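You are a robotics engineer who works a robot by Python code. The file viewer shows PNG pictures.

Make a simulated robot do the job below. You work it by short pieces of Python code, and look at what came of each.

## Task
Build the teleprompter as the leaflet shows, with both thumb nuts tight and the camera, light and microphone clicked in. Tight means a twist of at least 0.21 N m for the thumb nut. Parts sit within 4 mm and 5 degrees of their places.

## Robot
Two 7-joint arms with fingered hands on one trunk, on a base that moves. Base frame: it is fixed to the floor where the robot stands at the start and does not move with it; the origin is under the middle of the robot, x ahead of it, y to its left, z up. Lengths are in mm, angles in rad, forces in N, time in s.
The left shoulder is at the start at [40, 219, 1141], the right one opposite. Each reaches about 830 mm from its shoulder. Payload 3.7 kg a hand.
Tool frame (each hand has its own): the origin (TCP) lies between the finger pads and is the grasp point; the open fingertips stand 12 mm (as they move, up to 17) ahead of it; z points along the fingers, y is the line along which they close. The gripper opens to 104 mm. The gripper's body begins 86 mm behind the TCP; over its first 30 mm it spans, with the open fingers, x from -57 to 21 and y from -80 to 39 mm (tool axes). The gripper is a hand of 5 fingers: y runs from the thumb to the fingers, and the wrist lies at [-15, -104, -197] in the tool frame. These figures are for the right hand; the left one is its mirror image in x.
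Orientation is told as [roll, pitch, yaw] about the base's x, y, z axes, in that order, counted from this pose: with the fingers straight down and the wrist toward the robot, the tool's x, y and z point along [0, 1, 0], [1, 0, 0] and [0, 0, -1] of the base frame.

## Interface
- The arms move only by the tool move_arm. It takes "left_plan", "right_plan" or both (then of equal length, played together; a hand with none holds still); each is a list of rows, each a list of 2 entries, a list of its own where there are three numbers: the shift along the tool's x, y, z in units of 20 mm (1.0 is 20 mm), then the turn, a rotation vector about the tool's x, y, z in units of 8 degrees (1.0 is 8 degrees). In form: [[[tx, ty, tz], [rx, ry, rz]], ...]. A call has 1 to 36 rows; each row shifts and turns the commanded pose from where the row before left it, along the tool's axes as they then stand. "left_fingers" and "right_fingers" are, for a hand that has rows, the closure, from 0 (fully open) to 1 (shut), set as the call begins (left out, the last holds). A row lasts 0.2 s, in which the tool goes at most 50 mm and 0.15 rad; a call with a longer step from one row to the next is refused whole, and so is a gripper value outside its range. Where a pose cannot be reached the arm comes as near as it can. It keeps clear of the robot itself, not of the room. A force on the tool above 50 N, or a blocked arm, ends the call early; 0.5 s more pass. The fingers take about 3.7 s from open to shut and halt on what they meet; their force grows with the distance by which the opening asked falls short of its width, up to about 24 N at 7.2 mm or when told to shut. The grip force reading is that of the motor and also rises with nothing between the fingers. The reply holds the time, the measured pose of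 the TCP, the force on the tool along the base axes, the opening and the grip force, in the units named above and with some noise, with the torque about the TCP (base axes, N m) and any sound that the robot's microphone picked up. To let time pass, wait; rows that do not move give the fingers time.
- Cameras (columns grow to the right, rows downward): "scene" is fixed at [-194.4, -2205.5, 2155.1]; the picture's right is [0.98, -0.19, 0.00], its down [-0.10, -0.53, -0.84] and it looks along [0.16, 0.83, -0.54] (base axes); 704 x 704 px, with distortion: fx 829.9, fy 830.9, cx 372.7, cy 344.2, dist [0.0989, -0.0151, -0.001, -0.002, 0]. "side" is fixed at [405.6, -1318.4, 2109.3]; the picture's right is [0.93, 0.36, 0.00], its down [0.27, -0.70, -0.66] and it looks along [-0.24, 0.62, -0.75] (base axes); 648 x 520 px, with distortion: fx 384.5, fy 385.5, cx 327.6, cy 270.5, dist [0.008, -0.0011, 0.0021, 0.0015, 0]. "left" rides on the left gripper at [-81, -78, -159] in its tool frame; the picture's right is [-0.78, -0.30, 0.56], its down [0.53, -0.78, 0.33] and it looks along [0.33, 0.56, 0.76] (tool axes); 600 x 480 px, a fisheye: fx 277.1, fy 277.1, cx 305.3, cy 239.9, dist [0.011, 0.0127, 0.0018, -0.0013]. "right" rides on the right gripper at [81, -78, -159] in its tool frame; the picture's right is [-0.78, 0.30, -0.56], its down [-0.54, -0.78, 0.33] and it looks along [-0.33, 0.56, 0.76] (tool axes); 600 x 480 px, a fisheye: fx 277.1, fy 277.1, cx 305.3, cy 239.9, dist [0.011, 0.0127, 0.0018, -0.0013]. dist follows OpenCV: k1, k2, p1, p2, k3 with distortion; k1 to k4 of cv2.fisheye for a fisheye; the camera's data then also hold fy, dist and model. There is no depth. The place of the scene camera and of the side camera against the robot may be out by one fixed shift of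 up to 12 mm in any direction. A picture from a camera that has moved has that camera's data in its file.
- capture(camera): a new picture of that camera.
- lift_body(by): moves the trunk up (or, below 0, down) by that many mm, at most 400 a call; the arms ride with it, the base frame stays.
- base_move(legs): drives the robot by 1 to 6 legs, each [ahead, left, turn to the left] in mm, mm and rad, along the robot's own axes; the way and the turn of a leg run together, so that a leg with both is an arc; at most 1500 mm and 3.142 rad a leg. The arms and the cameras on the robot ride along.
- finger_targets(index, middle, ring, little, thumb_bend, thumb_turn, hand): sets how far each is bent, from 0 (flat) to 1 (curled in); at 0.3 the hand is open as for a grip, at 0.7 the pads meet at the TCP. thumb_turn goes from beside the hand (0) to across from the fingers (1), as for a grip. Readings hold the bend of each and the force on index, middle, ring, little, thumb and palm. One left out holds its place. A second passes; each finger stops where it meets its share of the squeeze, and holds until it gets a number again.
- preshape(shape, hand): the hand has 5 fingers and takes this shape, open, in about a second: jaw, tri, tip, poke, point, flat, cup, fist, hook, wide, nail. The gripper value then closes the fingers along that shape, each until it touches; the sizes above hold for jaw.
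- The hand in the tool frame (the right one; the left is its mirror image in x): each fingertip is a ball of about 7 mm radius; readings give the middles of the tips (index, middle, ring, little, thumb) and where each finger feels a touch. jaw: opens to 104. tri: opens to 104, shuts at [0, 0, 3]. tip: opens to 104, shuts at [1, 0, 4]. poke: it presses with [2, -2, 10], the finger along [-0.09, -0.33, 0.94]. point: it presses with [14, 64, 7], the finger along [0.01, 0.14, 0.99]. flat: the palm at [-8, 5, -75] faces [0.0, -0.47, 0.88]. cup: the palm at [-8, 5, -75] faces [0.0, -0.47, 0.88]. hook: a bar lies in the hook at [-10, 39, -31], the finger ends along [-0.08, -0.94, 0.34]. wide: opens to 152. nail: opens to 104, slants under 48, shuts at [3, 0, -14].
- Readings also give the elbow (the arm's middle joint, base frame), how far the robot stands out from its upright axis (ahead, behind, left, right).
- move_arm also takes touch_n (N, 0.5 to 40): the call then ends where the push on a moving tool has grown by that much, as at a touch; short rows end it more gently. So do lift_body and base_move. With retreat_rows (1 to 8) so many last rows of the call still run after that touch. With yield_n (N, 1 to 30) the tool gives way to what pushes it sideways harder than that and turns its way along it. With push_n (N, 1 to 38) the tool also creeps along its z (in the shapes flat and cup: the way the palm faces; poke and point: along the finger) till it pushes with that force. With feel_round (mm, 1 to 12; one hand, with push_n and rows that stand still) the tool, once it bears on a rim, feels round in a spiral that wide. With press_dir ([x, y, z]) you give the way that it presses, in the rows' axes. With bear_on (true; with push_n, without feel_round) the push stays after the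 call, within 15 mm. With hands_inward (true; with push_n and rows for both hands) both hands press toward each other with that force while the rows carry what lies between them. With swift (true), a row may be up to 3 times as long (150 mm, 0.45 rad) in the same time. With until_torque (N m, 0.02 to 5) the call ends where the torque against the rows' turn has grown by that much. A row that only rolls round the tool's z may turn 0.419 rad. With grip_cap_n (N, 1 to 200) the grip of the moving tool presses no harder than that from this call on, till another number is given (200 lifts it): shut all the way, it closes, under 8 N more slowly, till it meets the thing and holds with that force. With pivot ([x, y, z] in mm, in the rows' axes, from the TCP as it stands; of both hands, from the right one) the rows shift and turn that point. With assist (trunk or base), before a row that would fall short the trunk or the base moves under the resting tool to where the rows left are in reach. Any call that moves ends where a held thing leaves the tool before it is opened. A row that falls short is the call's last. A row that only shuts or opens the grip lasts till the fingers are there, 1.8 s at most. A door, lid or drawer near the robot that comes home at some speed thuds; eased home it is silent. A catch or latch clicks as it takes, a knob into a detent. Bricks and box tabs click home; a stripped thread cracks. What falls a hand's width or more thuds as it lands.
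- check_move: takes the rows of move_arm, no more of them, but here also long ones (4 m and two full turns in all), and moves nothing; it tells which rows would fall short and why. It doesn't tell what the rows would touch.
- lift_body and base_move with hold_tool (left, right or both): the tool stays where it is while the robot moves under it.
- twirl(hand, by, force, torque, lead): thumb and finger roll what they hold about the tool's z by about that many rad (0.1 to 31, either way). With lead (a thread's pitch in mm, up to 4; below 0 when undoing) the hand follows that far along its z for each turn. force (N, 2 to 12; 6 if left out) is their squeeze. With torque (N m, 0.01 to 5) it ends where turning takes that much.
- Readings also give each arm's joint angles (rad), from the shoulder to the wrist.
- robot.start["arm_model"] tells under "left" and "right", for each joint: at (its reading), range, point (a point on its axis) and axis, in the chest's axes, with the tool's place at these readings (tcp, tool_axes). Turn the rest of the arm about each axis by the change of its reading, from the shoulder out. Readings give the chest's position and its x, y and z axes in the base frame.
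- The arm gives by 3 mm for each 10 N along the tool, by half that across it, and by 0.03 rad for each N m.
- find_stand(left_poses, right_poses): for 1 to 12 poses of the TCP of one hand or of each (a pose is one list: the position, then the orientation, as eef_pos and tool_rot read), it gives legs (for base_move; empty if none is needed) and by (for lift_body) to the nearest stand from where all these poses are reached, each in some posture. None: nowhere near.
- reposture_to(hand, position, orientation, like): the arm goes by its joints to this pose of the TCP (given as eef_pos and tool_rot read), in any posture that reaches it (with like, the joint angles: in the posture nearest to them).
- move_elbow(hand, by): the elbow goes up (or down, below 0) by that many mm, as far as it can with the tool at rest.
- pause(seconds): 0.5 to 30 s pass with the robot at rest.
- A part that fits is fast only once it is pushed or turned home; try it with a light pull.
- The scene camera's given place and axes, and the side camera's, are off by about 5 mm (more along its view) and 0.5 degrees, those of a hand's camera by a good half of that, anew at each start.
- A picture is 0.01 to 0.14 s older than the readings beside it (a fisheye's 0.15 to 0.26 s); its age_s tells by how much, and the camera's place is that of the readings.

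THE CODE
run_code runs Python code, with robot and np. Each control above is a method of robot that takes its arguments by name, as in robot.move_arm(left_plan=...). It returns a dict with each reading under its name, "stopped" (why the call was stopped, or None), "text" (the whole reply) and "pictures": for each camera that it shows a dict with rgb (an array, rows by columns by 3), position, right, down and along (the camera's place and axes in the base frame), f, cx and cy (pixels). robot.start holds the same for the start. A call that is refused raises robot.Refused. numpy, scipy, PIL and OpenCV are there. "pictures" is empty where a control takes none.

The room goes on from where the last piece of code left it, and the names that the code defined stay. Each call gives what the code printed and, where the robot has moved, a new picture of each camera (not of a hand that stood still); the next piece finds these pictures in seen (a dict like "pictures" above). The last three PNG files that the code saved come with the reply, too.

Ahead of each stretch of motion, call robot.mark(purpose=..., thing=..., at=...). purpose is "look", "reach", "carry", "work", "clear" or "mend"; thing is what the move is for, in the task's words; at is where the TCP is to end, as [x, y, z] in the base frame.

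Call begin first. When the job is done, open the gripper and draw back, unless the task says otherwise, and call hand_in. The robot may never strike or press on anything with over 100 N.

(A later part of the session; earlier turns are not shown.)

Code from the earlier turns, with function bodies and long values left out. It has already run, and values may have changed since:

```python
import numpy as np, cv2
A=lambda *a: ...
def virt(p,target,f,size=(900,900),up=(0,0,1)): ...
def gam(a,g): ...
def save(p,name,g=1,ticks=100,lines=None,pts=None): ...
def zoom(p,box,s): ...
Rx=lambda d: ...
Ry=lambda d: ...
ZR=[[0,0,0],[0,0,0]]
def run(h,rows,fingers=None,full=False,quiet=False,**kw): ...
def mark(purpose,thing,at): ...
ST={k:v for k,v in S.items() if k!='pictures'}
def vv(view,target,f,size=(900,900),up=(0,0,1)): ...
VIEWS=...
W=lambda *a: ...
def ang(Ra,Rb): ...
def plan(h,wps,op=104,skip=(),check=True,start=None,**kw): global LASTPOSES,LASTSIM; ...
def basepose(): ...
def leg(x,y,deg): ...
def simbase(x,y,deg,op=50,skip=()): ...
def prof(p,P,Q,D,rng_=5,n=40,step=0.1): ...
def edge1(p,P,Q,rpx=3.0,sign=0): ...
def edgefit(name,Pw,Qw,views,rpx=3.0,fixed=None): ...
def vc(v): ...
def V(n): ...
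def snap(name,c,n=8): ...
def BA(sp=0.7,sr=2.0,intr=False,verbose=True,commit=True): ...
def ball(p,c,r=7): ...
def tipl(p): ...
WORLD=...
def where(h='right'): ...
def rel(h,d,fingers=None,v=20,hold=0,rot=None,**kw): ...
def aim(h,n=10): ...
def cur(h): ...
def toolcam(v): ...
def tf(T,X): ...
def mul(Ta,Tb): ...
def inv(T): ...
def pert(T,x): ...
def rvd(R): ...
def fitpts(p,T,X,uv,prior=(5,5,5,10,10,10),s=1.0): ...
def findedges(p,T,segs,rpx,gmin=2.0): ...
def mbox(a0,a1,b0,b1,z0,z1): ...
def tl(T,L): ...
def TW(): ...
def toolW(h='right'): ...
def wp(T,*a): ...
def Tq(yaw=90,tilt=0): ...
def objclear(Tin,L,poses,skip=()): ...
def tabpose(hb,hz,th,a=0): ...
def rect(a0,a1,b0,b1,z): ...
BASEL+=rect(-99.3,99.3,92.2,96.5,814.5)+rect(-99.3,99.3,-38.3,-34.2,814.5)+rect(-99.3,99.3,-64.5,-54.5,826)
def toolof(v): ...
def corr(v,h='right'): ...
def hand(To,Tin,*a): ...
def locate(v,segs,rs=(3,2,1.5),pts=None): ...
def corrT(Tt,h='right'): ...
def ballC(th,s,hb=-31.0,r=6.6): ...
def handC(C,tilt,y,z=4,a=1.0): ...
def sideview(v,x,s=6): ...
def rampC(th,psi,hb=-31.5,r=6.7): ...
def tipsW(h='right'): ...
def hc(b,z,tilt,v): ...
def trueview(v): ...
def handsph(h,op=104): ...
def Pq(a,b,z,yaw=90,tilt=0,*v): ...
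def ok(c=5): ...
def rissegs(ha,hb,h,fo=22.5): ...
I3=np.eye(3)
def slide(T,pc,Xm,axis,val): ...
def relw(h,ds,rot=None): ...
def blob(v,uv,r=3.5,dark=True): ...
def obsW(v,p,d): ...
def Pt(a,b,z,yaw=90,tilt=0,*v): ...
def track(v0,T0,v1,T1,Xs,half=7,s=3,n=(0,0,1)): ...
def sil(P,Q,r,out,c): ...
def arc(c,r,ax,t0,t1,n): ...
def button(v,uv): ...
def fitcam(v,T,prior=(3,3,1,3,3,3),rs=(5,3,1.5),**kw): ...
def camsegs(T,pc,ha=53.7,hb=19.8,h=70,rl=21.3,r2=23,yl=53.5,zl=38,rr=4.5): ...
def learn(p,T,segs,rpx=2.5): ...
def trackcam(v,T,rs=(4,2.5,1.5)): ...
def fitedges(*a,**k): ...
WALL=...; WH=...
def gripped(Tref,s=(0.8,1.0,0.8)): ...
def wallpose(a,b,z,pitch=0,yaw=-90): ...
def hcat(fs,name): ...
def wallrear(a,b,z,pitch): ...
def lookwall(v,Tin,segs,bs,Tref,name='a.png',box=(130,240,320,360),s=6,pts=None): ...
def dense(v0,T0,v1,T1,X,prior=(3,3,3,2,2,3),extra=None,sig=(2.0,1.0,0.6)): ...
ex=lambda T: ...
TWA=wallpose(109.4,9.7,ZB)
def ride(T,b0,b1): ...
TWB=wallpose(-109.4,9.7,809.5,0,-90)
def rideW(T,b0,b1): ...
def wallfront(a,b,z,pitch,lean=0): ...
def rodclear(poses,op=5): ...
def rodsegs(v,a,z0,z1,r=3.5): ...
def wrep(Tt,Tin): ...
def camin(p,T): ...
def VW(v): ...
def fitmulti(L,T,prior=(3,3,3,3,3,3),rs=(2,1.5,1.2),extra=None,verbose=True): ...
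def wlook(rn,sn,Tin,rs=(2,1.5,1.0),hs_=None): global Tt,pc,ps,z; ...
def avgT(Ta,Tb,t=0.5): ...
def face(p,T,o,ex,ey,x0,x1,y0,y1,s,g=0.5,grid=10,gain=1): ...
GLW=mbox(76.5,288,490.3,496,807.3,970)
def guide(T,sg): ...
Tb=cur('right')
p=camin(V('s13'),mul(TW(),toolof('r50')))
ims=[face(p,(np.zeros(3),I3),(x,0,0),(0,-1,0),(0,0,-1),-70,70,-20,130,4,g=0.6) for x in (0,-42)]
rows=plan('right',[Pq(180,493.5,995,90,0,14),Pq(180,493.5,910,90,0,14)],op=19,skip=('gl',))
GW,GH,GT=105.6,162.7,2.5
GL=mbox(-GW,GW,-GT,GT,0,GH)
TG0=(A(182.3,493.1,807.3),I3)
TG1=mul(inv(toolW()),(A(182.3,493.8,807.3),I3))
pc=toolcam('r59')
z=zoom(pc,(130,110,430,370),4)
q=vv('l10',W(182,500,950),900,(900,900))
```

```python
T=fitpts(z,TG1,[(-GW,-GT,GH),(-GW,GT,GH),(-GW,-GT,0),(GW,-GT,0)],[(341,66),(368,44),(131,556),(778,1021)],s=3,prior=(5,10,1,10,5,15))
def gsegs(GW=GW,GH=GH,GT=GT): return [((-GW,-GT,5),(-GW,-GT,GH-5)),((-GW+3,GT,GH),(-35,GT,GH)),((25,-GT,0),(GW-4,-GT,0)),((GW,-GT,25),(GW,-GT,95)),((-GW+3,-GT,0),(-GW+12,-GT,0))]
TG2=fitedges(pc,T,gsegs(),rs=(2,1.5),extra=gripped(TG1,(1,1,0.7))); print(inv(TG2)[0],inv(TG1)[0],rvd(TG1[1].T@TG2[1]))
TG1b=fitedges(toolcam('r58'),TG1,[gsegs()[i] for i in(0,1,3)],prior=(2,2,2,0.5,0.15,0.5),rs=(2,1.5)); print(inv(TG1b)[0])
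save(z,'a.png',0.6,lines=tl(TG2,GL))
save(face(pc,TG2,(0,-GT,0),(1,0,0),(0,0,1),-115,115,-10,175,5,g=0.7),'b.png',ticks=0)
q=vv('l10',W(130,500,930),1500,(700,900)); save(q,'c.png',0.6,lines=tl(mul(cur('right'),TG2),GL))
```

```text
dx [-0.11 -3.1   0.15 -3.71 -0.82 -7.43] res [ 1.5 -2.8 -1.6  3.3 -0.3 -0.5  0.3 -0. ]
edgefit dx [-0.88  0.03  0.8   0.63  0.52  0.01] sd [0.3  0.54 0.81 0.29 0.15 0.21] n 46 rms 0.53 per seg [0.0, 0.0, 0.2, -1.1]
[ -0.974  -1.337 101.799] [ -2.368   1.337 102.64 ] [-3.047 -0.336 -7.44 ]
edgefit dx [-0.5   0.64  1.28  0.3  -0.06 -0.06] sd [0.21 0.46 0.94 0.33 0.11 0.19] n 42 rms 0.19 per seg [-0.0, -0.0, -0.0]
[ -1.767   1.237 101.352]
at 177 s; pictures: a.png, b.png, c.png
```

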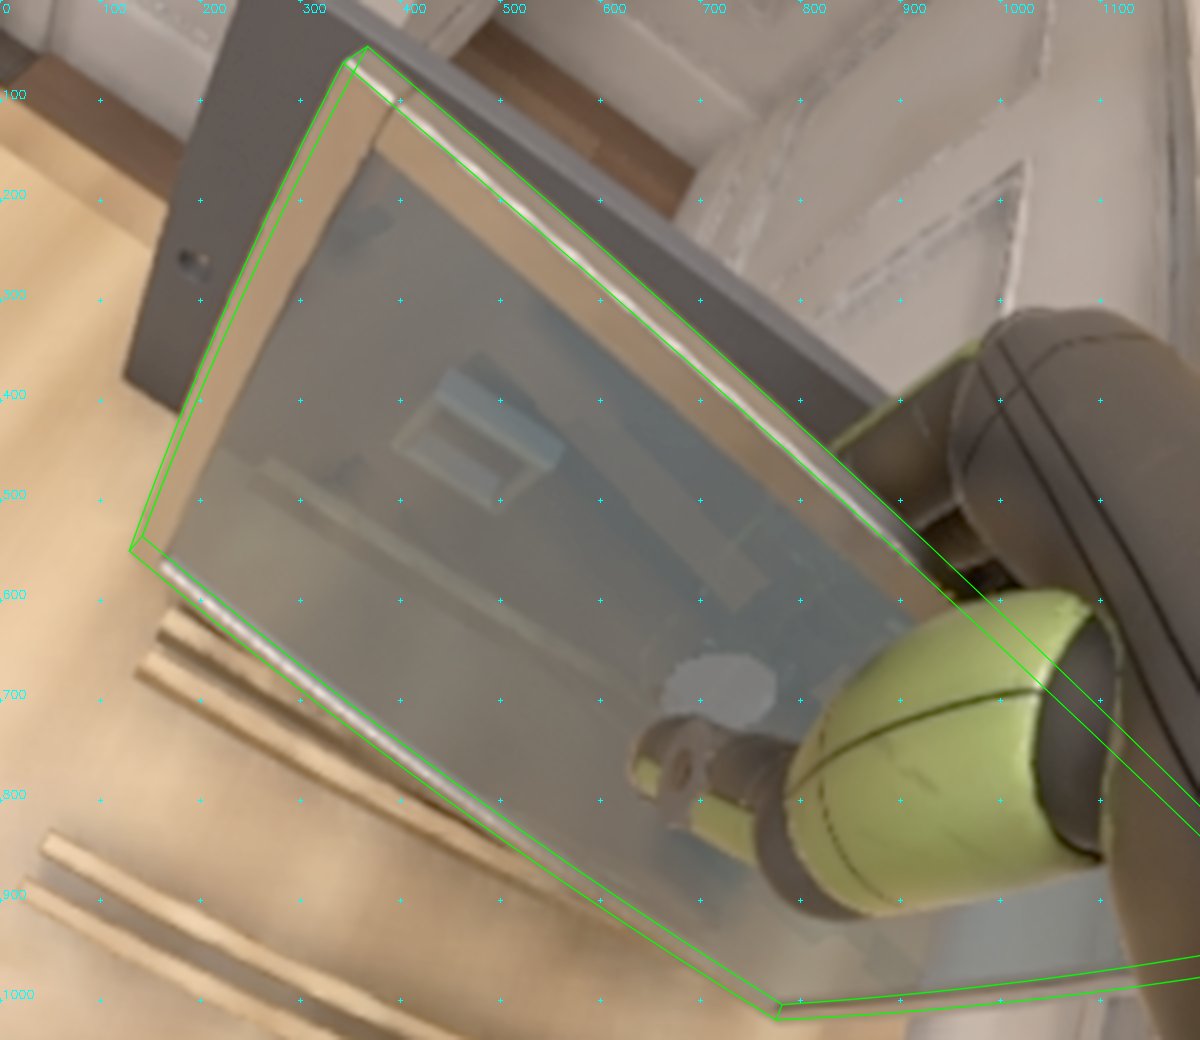

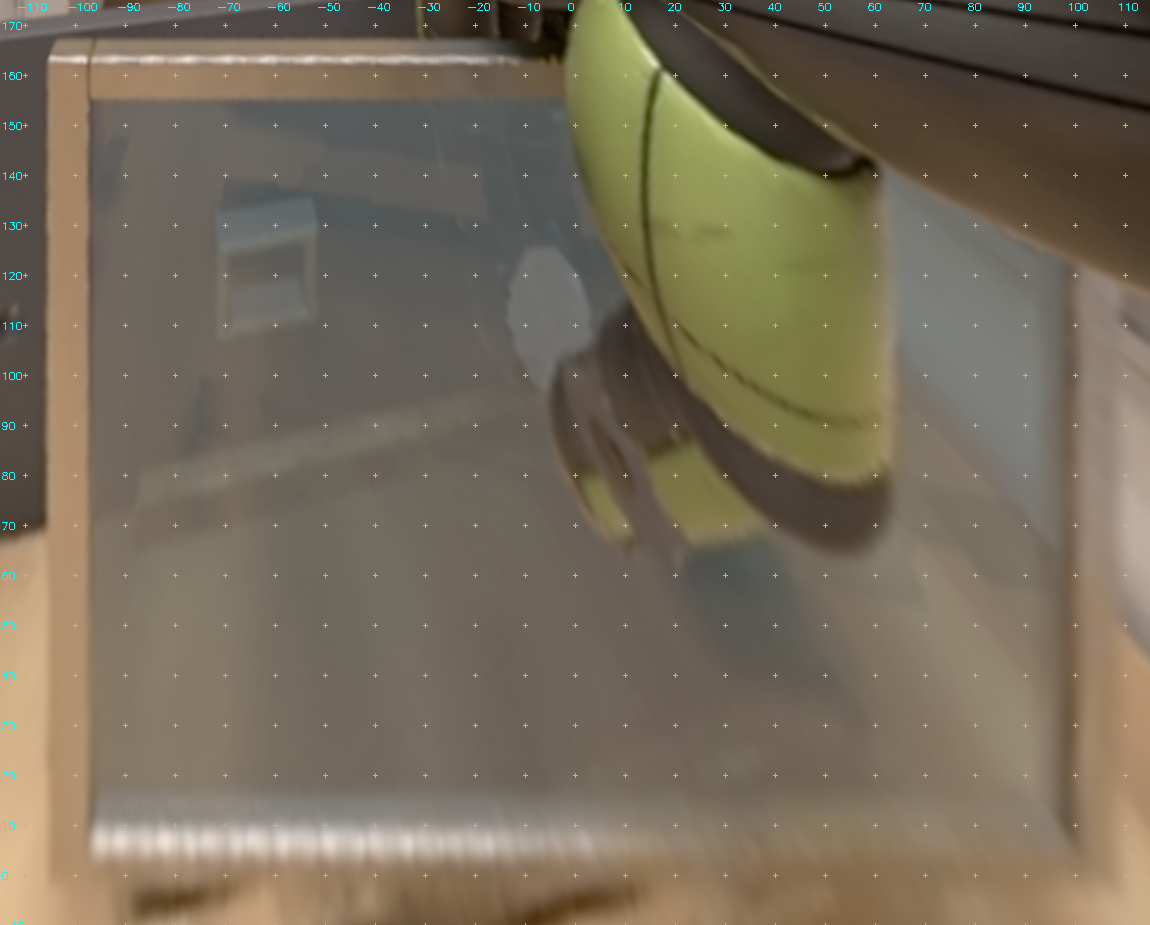

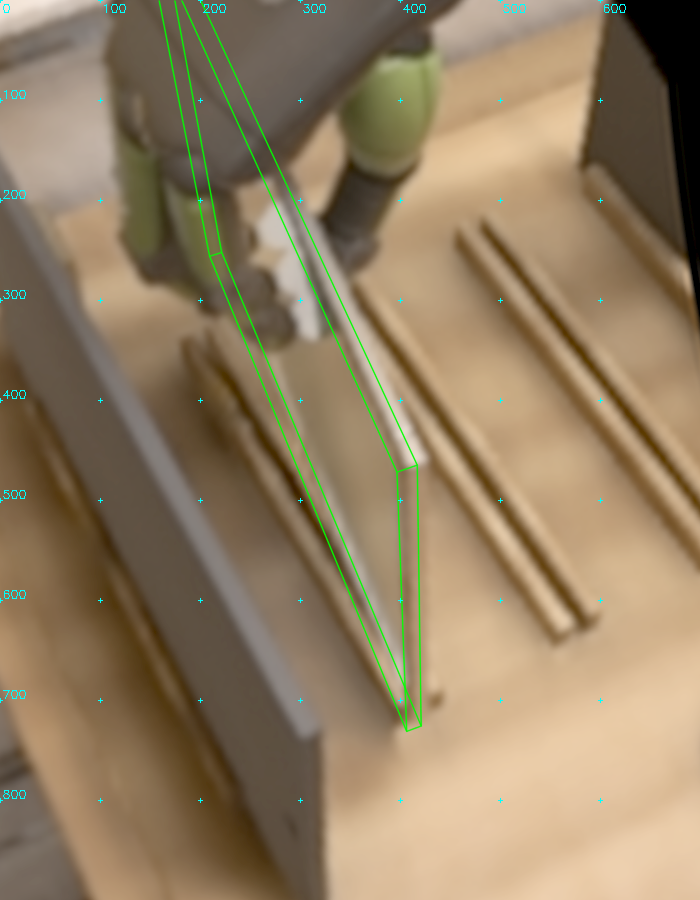

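```python
pl=camin(V('l10'),cur('right'))
a1=face(pl,TG2,(0,-1.5,0),(1,0,0),(0,0,1),-110,60,30,175,4,g=0.8); a2=face(pc,TG2,(0,0,0),(1,0,0),(0,0,1),-50,60,30,175,4,g=1.3,gain=2.2); a3=face(toolcam('r58'),TG1b,(0,0,0),(1,0,0),(0,0,1),-50,60,30,175,4,g=1.3,gain=2.2)
save(np.hstack([a1,a2,a3]),'a.png',ticks=0)
save(zoom(V('l10'),(480,70,570,190),8),'b.png',0.8)
ims=[]
for v in ['r31','r35','r12']:
    q=vv(v,W(238,5,925),1300 if v!='r35' else 1000,(480,800)); ims.append(q['rgb'])
save(np.hstack(ims),'c.png',1.0,ticks=0)
```

```text
at 177 s; pictures: a.png, b.png, c.png
```

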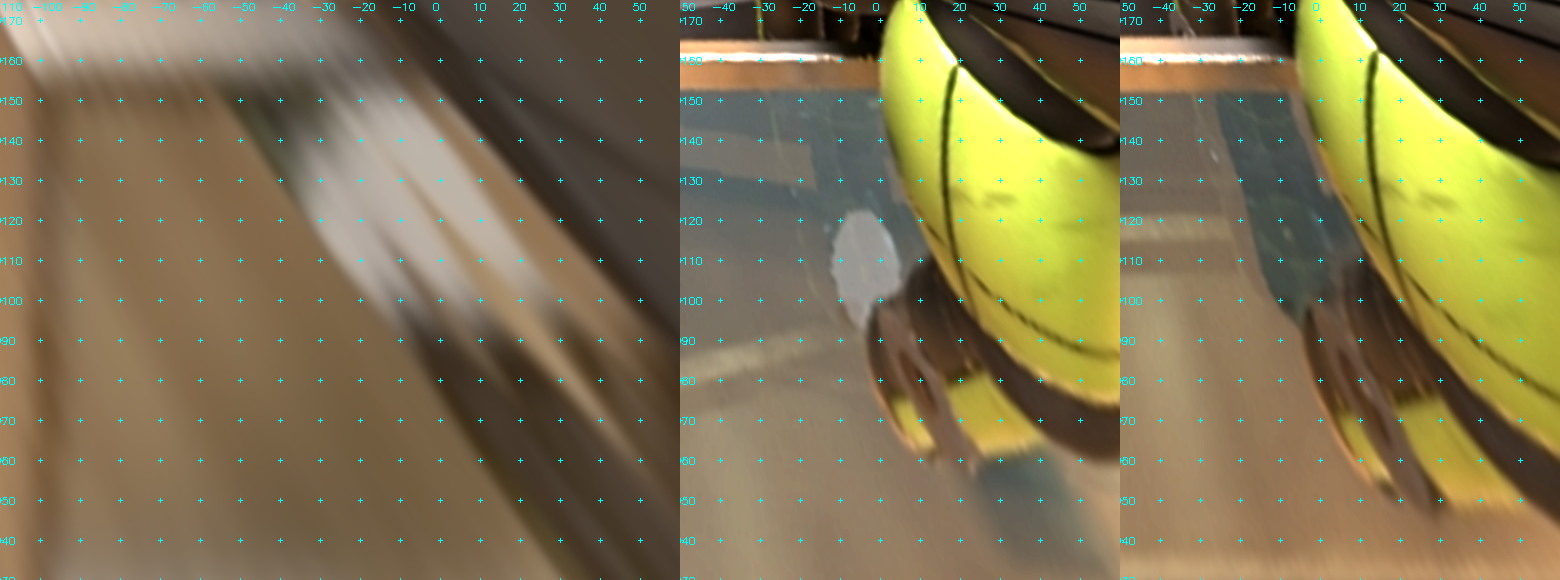

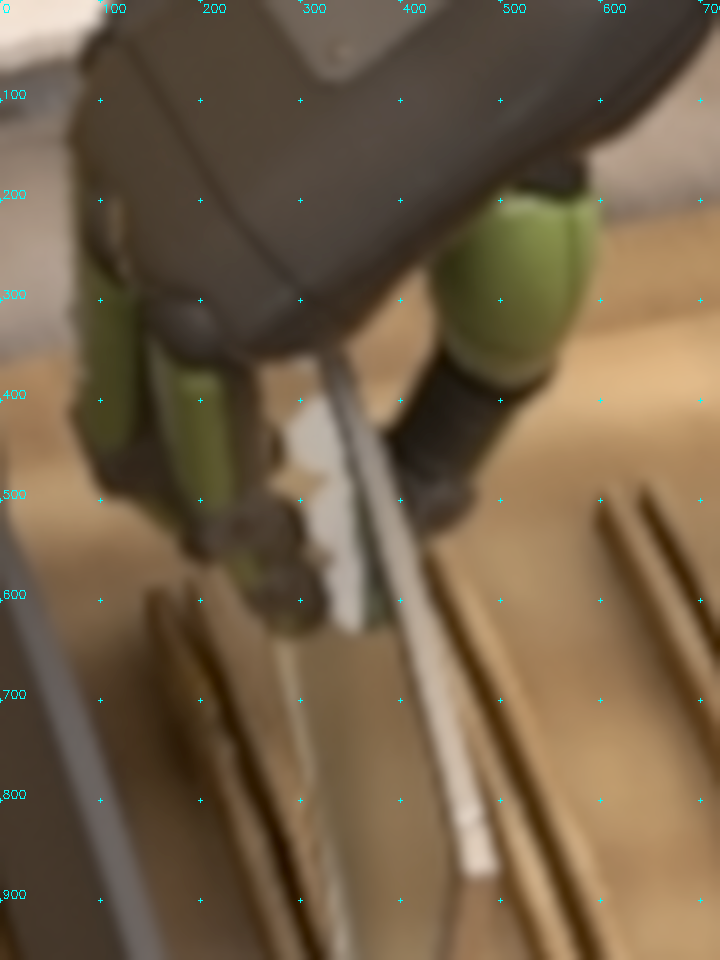

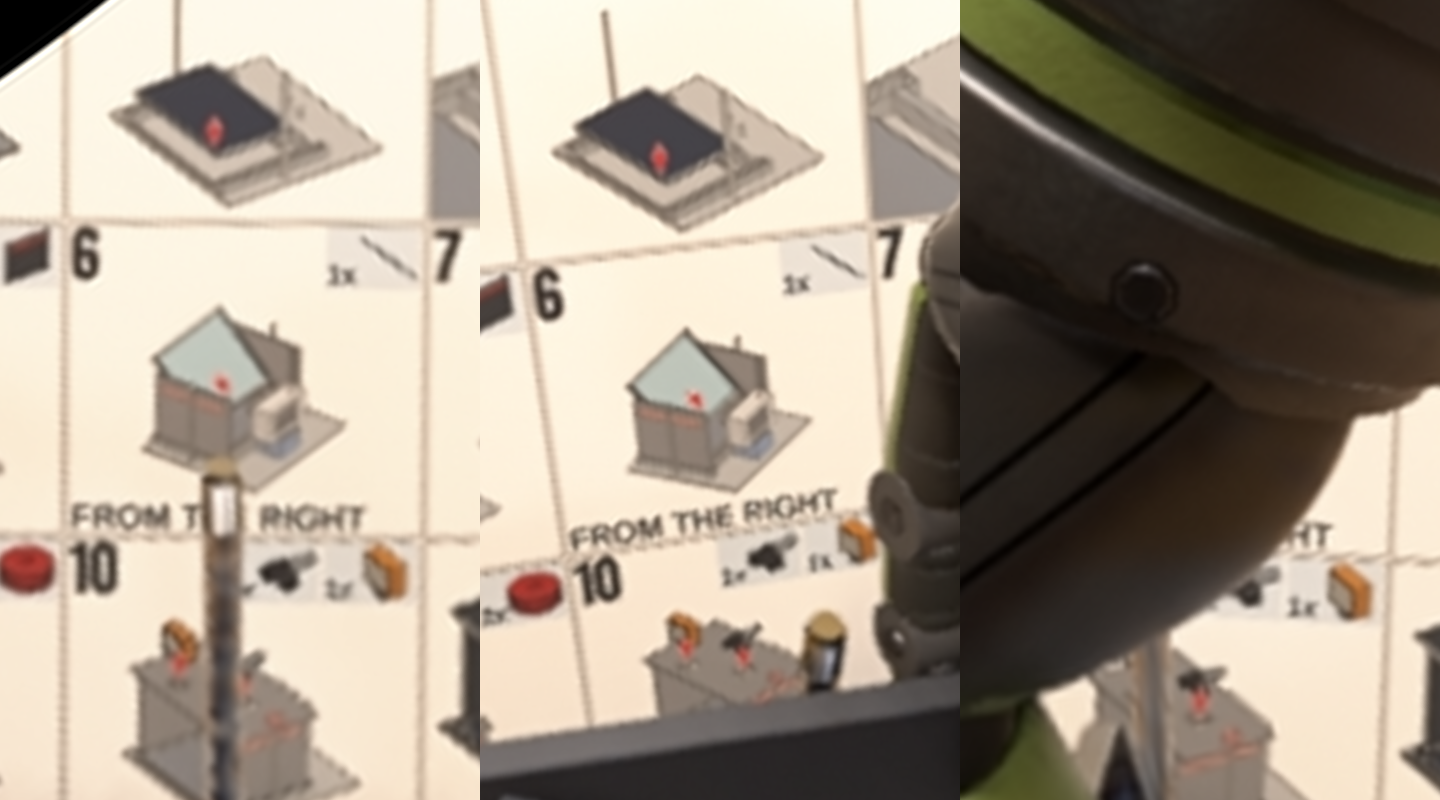

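```python
snap('s17','scene'); snap('d9','side')
save(zoom(V('s17'),(400,200,704,704),2.5),'a.png',0.9,ticks=0); save(zoom(V('d9'),(420,190,648,520),3.6),'b.png',0.9,ticks=0)
save(np.hstack([np.clip(VIEWS[v]['rgb'],0,255) for v in ('r0','r1','l0')]),'c.png',0.8,ticks=0)
```

```text
at 177 s; pictures: a.png, b.png, c.png
```

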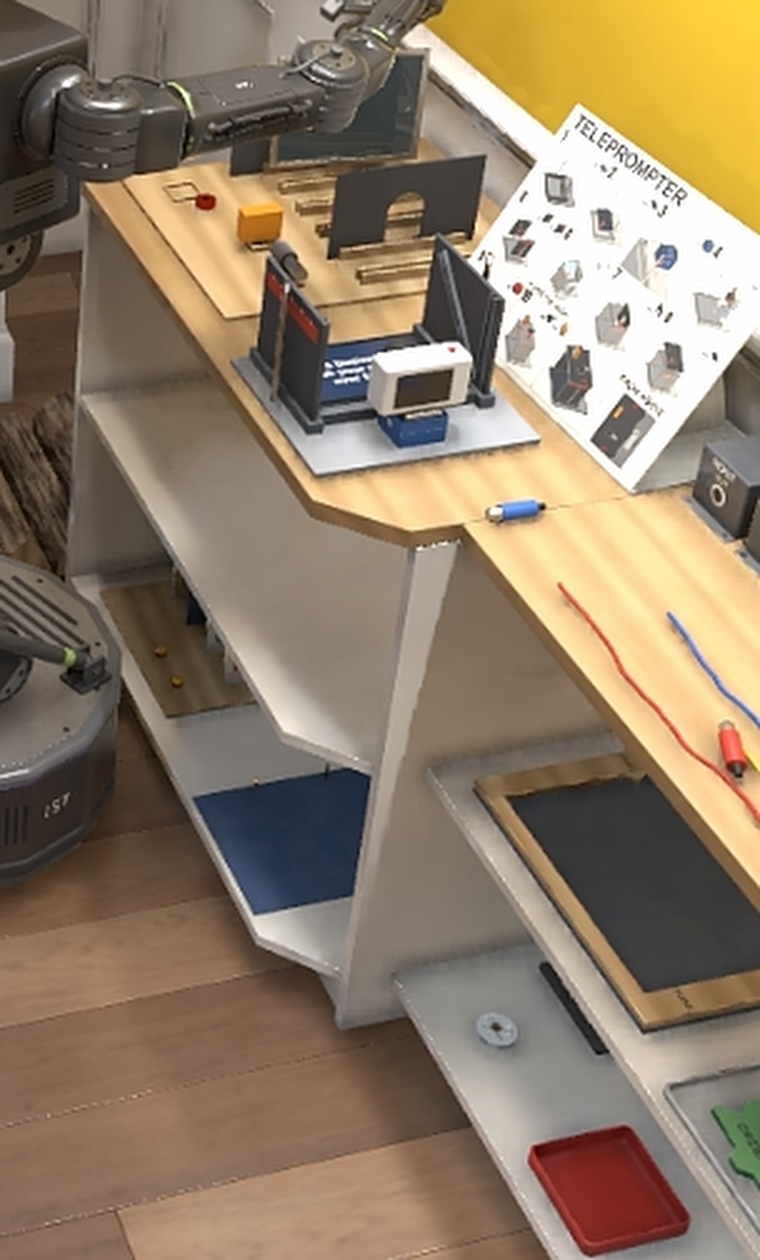

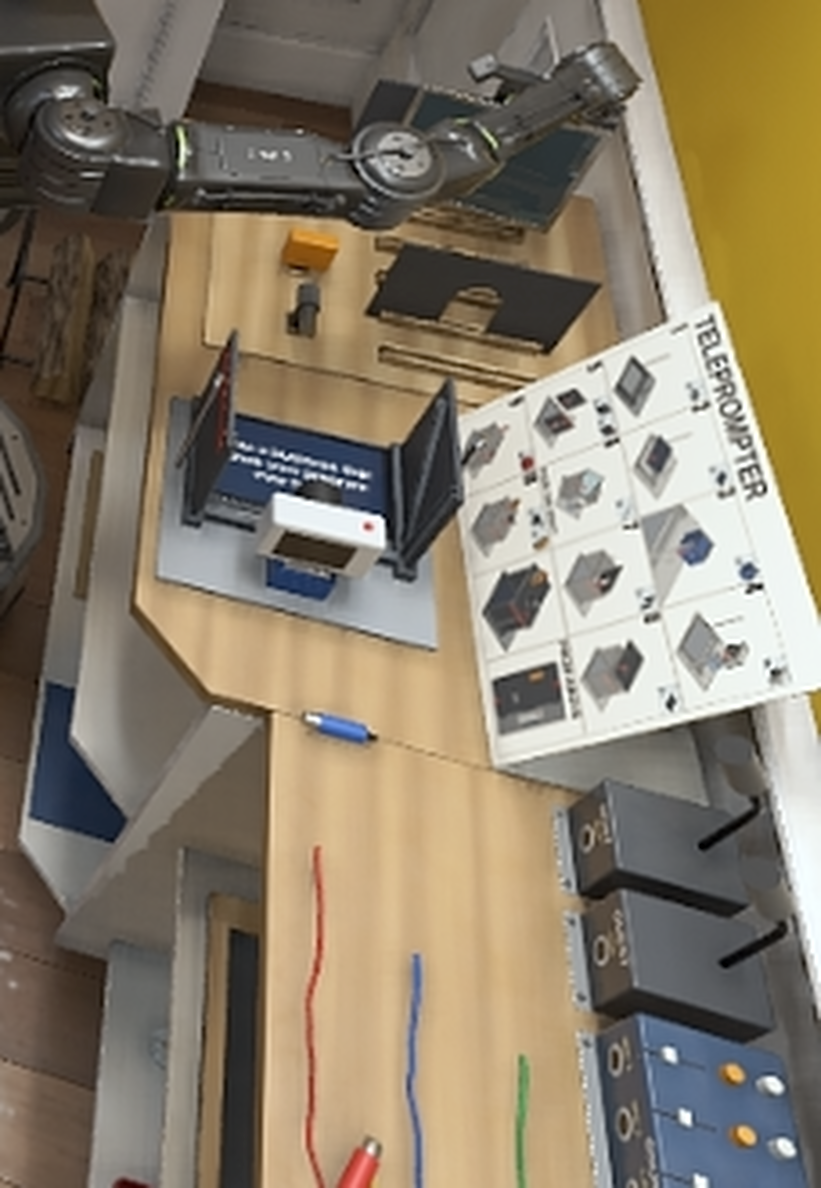

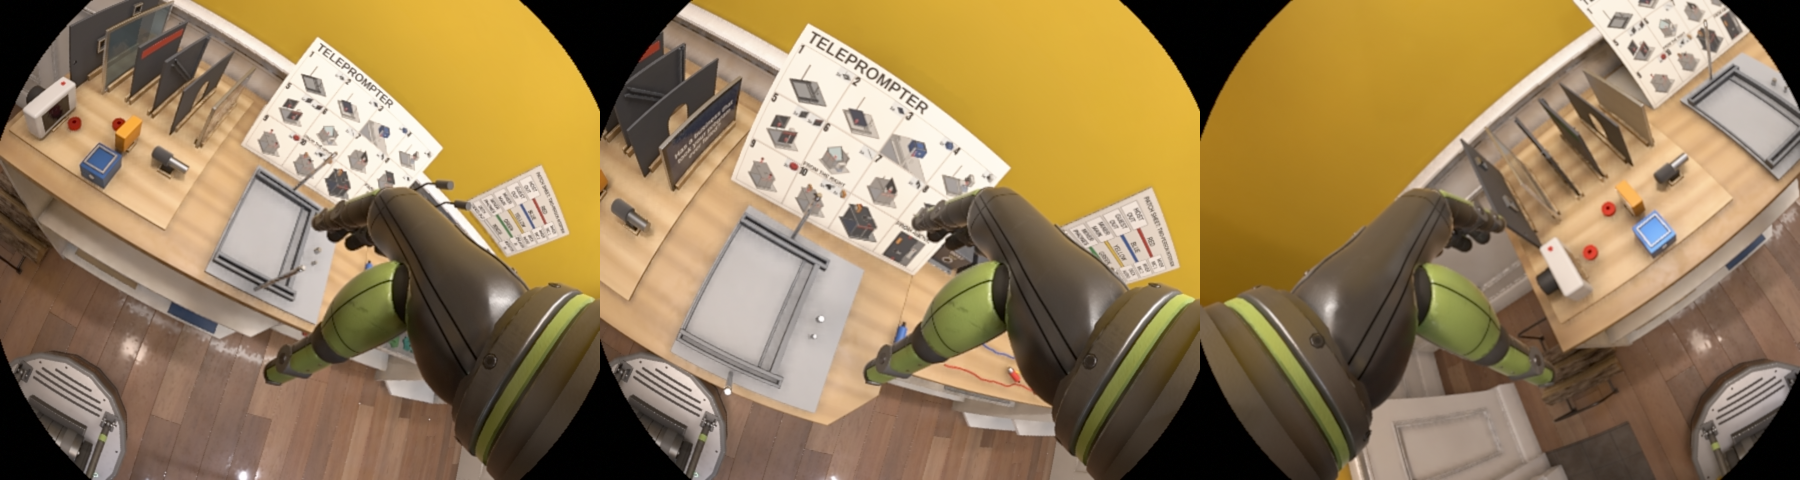

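```python
S45=A(0,1,1)/2**.5; N45=A(0,-1,1)/2**.5; MOUTH=A(0,66.2,944.2)
def gpose(s,a=0,n=0,phi=0,tilt=45): return (MOUTH+s*S45+n*N45+A(a,0,0),Rx(-tilt)@Ry(phi))
def grep(Tt,Tin):
    X=tf(mul(Tt,Tin),[(-GW,0,0),(GW,0,0),(-GW,0,GH),(GW,0,GH)])-MOUTH; print('a,s,n',np.c_[X[:,0],X@S45,X@N45].round(1).tolist(),'tcp in glass',inv(Tin)[0].round(1))
wps=[hand((A(168,465,900),Rx(-6)),TG2),hand((A(105,375,975),Rx(-22)),TG2),hand((A(15,180,995),Rx(-42)),TG2),hand(gpose(55,0,0,-2),TG2,25),hand(gpose(34,0,0,-2),TG2,10)]
rows=plan('right',wps,op=5,v=30,w=0.09); print(objclear(TG2,GL,LASTPOSES))
if ok(10):
    r=run('right',rows+[ZR]*2,full=True); print(where())
    snap('r60','right'); snap('s18','scene'); snap('d10','side'); pc=toolcam('r60'); Tt=toolW()
    ASM=tl(TWA,WALL)+tl(TWB,WALL)+guide(TWA,-1)+guide(TWB,1)
    z=zoom(pc,(0,100,450,480),3); save(z,'a.png',0.6,lines=tl(TG2,GL)+tl(inv(Tt),ASM+BASEL)); save(z,'b.png',0.5)
    q=virt(V('s18'),W(0,80,960),7000,(1000,800)); save(q,'c.png',0.6,lines=tl(mul(TW(),mul(Tt,TG2)),GL))
```

```text
right rows 20 clear (15.0, 'lid', 15, 0) ikerr 0.0 margin 0.19 q [ 2.04  1.01 -1.76  1.92  1.92 -1.79 -0.36]
check: every row is in reach
object clear {'lid': (39.7, 0), 'wallF': (15.3, 19), 'wallN': (9.7, 19)}
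9.7
t 181.6 stopped: None
  right pos [ 727.1 -113.1 1038.9] rot [0.092 0.727 1.808] F [-0.1  0.  -0.9] T [-0.01 -0.02 -0.03] open 0.3 grip 11.4 ff [7.6 1.7 1.4 0.1 9.9 0.1]
     q [ 1.899  1.019 -1.581  1.936  1.869 -1.859 -0.319] margin 0.15 chest [ 273.6  -11.9 1136.5]
     tips [[6.3, 7.7, 4.7], [-10.5, 7.0, 4.1], [-28.0, 4.1, 0.4], [-42.0, 2.5, -11.8], [1.9, -8.2, 2.7]] bend [0.69 0.7  0.71 0.72 0.7  1.  ]
  > left_mean force: [-0.06, -0.02, -0.29]
  > right_mean force: [-0.06, 0.01, -1.01]
  > right_touch: [[5.7, 2.8, 3.8], [-10.4, 0.7, 2.5], [-26.6, -1.6, 0.3], -, [-0.2, -2.7, 2.5]]
  > right joints allow a turn about the tool's z of: [2.793, -1.571]
(array([  -4.2,  160.9, 1039.3]), array([  5.36,  41.74, 100.21]))
at 182 s; pictures: scene, right, side, a.png, b.png, c.png
```

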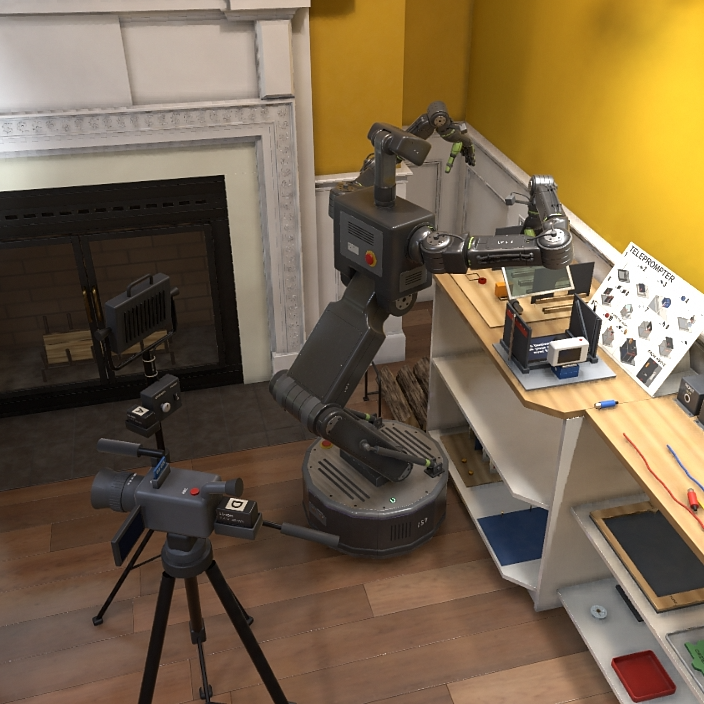

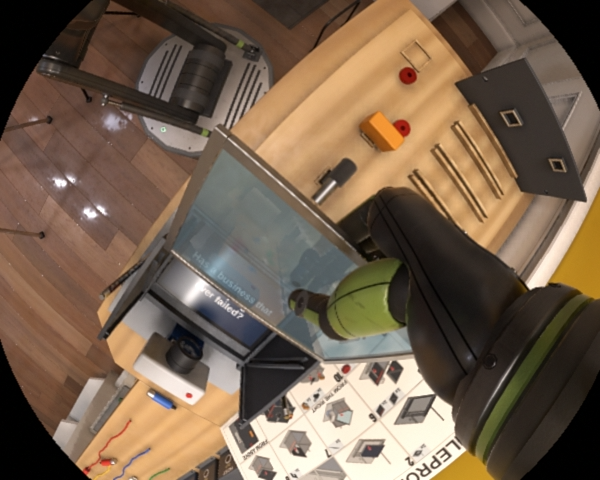

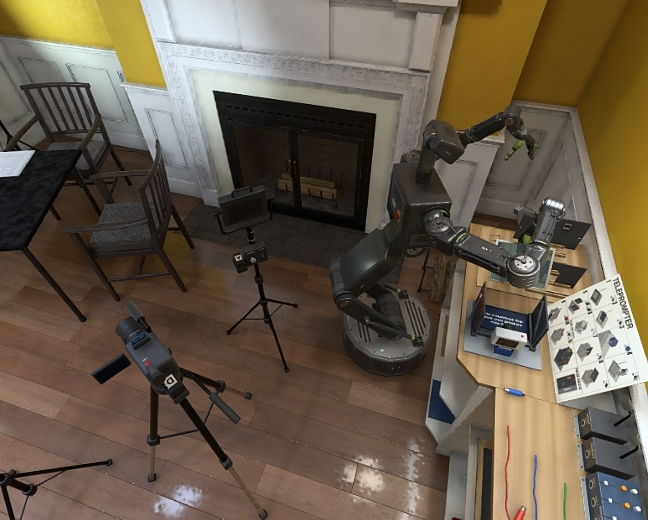

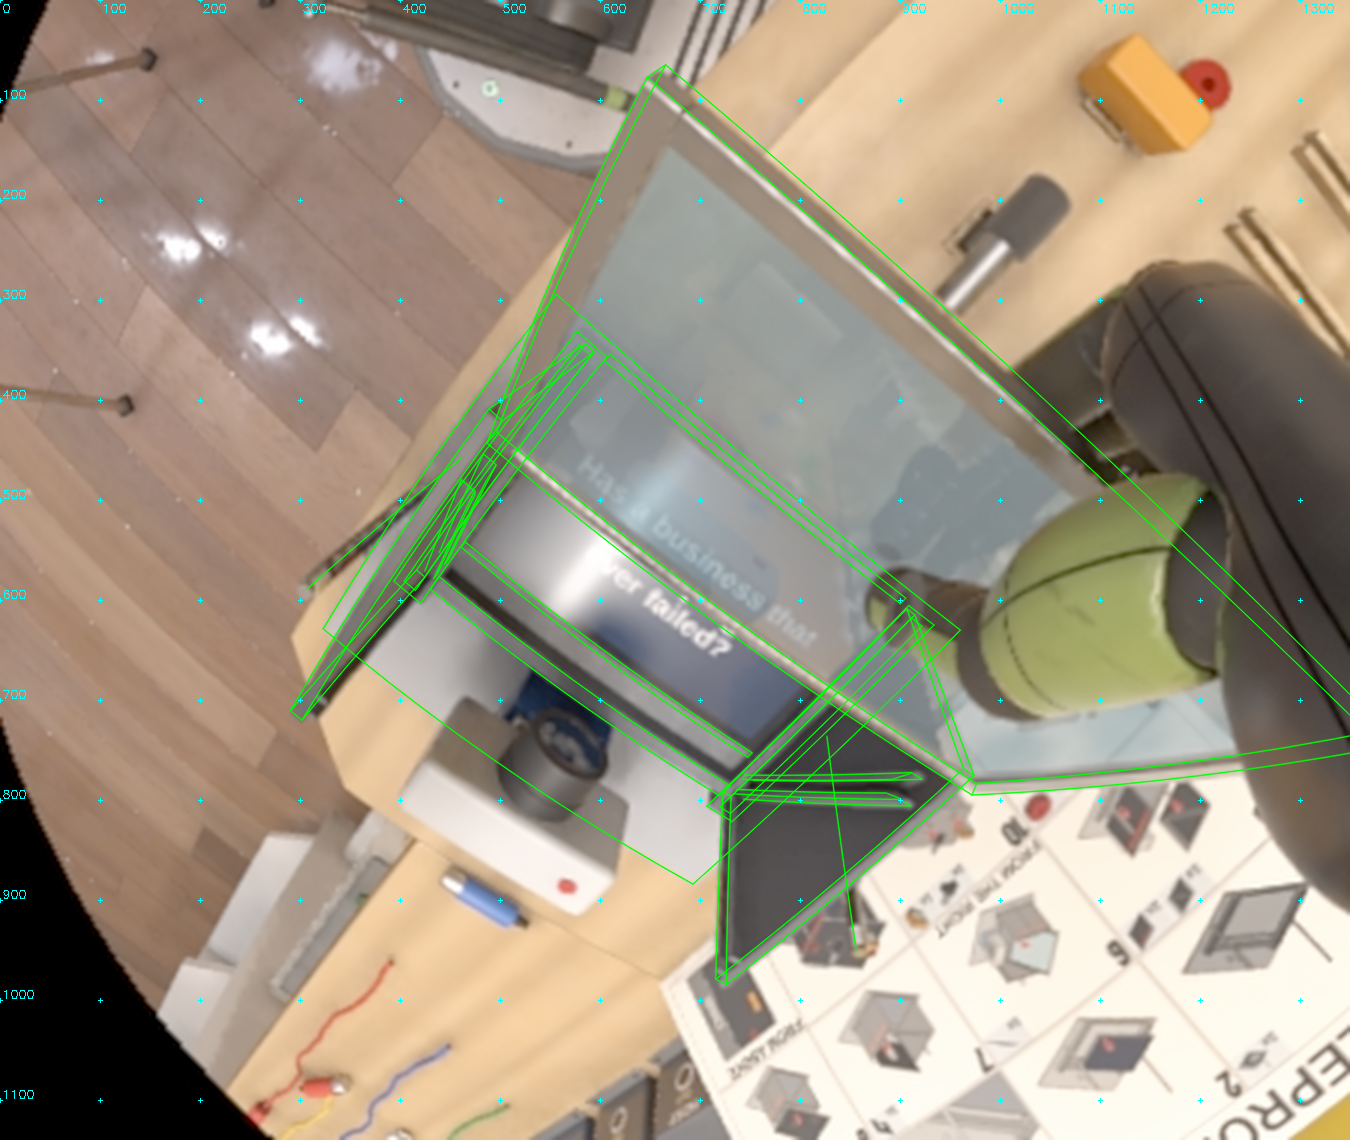

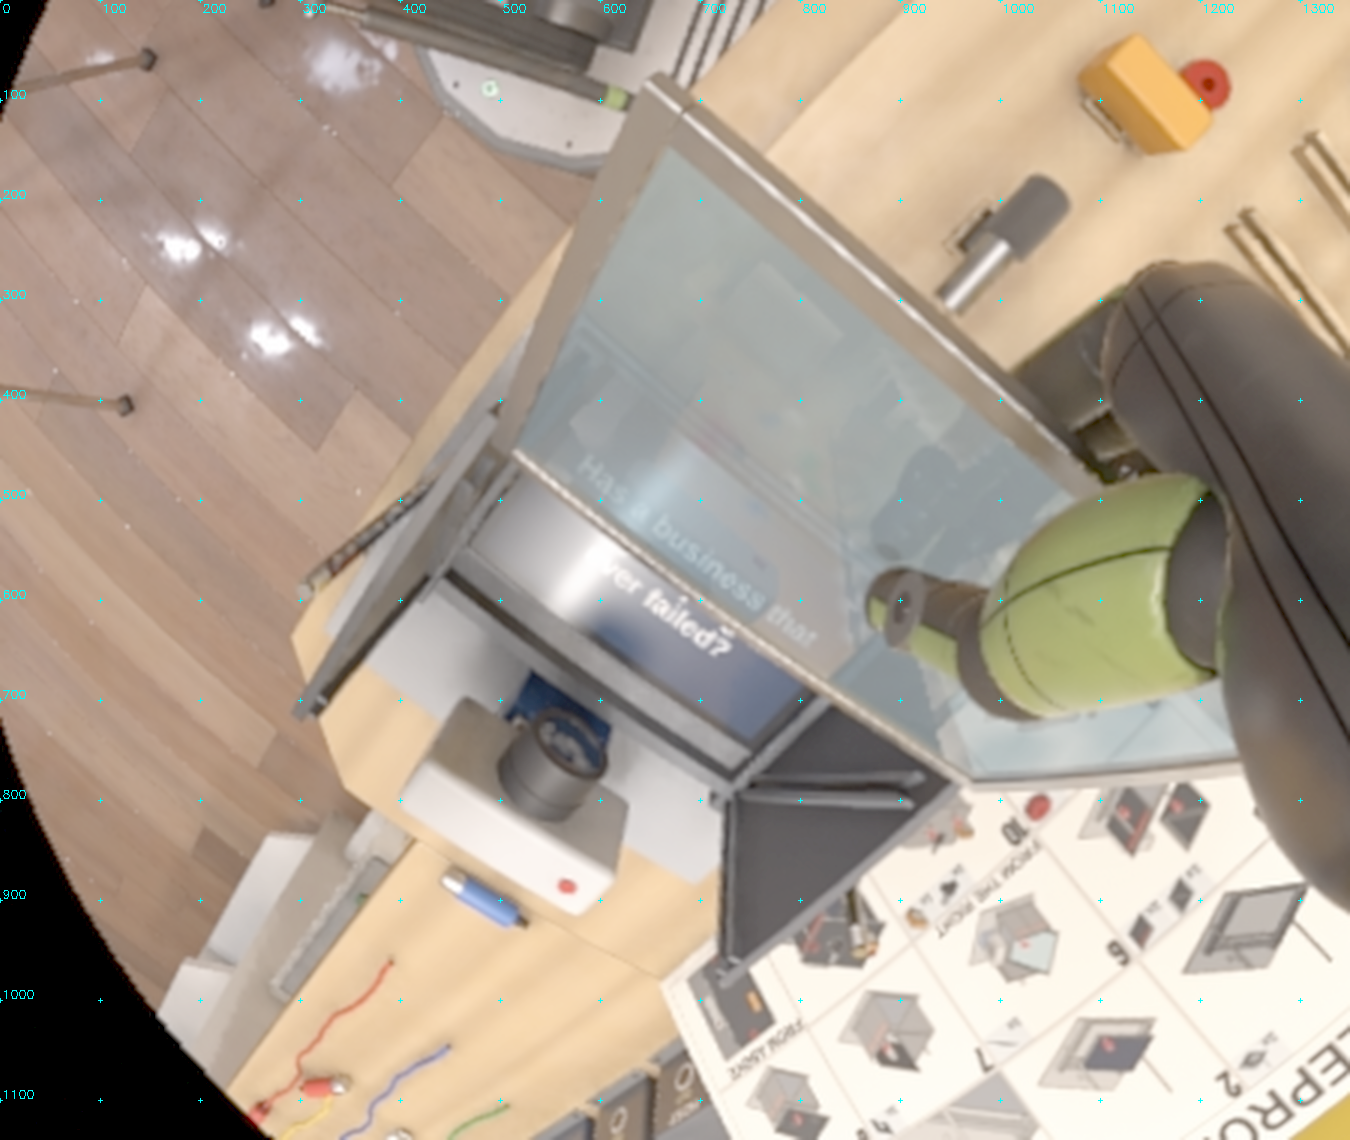

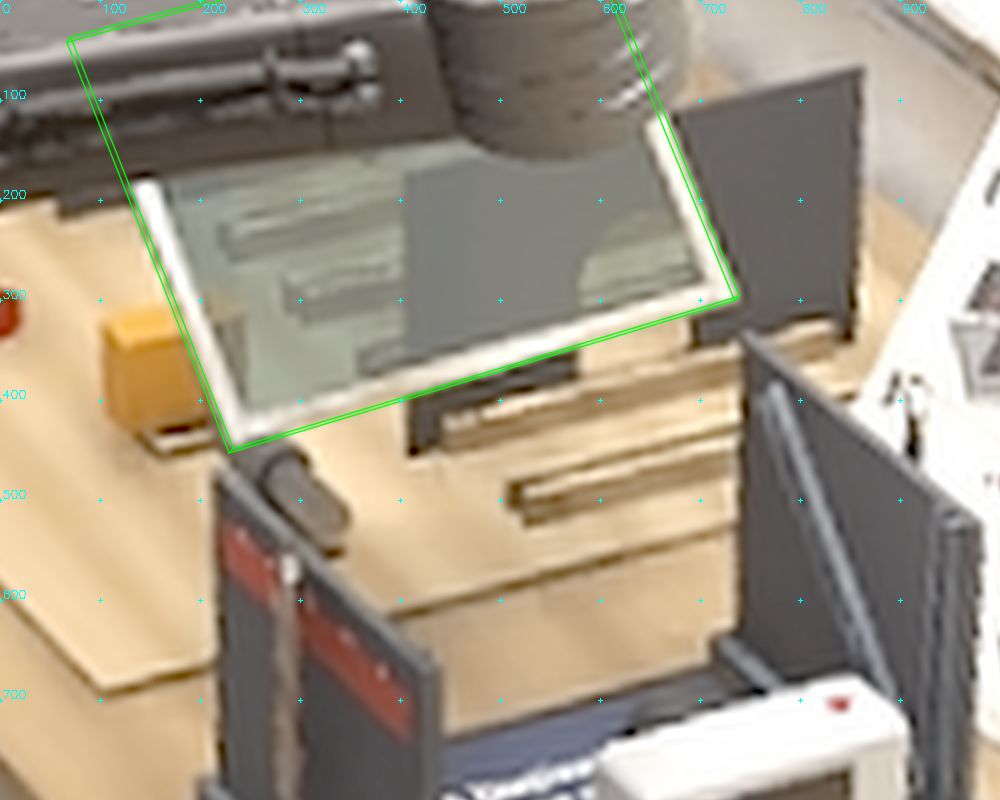

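```python
def tsegs(T,S): return [(tf(T,s[0]),tf(T,s[1]))+tuple(s[2:]) for s in S]
asm1=tsegs(TWA,[((-50,-3,WH),(65,-3,WH)),((-50,3,WH),(-20,3,WH)),((25,3,WH),(65,3,WH))])+tsegs(TWB,[((-55,3,WH),(55,3,WH)),((-25,-3,WH),(78,-3,WH))])+[((-135,-148.6,809.5),(-70,-148.6,809.5)),((100,-148.6,809.5),(135,-148.6,809.5)),((-90,-54.5,825),(90,-54.5,825)),((-90,-64.5,825),(-35,-64.5,825)),((35,-64.5,825),(90,-64.5,825))]
Tt=locate('r60',asm1+rodsegs('r60',127.4,935,965)[:0]+rodsegs('r60',-127.4,925,965),rs=(2.5,1.5))
def gsegs(GW=GW,GH=GH,GT=GT): return [((-GW,-GT,50),(-GW,-GT,110)),((-GW+20,GT,GH),(-35,GT,GH)),((15,-GT,0),(GW-12,-GT,0)),((GW,-GT,5),(GW,-GT,95)),((-GW+8.3,-GT,60),(-GW+8.3,-GT,GH-12)),((-GW+12,-GT,GH-8.3),(-20,-GT,GH-8.3))]
gss=[((-GW,0,15),(-GW,0,85)),((GW,0,5),(GW,0,55)),((-GW+8.3,-GT,15),(-GW+8.3,-GT,80)),((GW-8.3,-GT,12),(GW-8.3,-GT,55)),((-85,-GT,8.3),(85,-GT,8.3)),((-28,0,0),(35,0,0))]
ps=VW('s18')
TG3h=fitedges(pc,TG2,gsegs(),rs=(2.5,1.5),extra=gripped(TG2,(1,1,0.7))); grep(Tt,TG3h)
TG3=fitmulti([(pc,gsegs(),0.5),(camin(ps,Tt),gss,0.3)],TG3h,rs=(1.2,1.0),extra=gripped(TG2,(1,1,0.7))); grep(Tt,TG3)
z=zoom(pc,(80,200,350,440),5); save(z,'a.png',0.5,lines=tl(TG3,GL)+tl(inv(Tt),ASM))
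save(np.hstack([gam(zoom(pc,(130,215,190,290),10)['rgb'],0.5),gam(zoom(pc,(280,325,350,400),10)['rgb'],0.5)]),'b.png')
q=virt(V('s18'),W(0,80,960),9000,(1000,600)); save(q,'c.png',0.6,lines=tl(mul(TW(),mul(Tt,TG3)),GL)+tl(TW(),ASM))
```

```text
edgefit dx [ 0.41 -0.38 -1.81 -0.03 -0.18 -0.06] sd [0.61 0.78 0.46 0.15 0.19 0.12] n 68 rms 0.27 per seg [0.0, 0.1, -0.1, -0.1, 0.2, -0.0, -0.1, 0.1, -0.0, -0.1, 0.3, -0.4]
edgefit dx [ 0.72  2.27  0.13  1.26 -0.12 -0.52] sd [0.32 0.36 0.44 0.19 0.2  0.2 ] n 69 rms 0.7 per seg [1.0, -0.9, 0.2, -0.3, -0.2, 0.6]
a,s,n [[-104.2, 27.1, -5.6], [106.9, 34.6, -2.4], [-110.0, 189.7, -1.8], [101.1, 197.2, 1.4]] tcp in glass [ -1.5  -1.4 101.7]
multi dx [-0.14 -1.13  2.46  0.19  0.48  0.69] sd [0.24 0.26 0.26 0.15 0.14 0.13]
   n 54 rms 0.35 {0: 0.39, 2: -0.0, 3: -0.1, 4: -0.16, 5: 0.02}
   n 19 rms 0.24 {0: -0.44, 1: -0.07, 2: 0.23, 3: 0.34, 4: -0.0, 5: 0.09}
a,s,n [[-104.4, 30.4, -3.1], [106.7, 36.2, -2.5], [-108.9, 193.0, 1.2], [102.2, 198.8, 1.8]] tcp in glass [-2.2  0.1 99.3]
at 182 s; pictures: a.png, b.png, c.png
```

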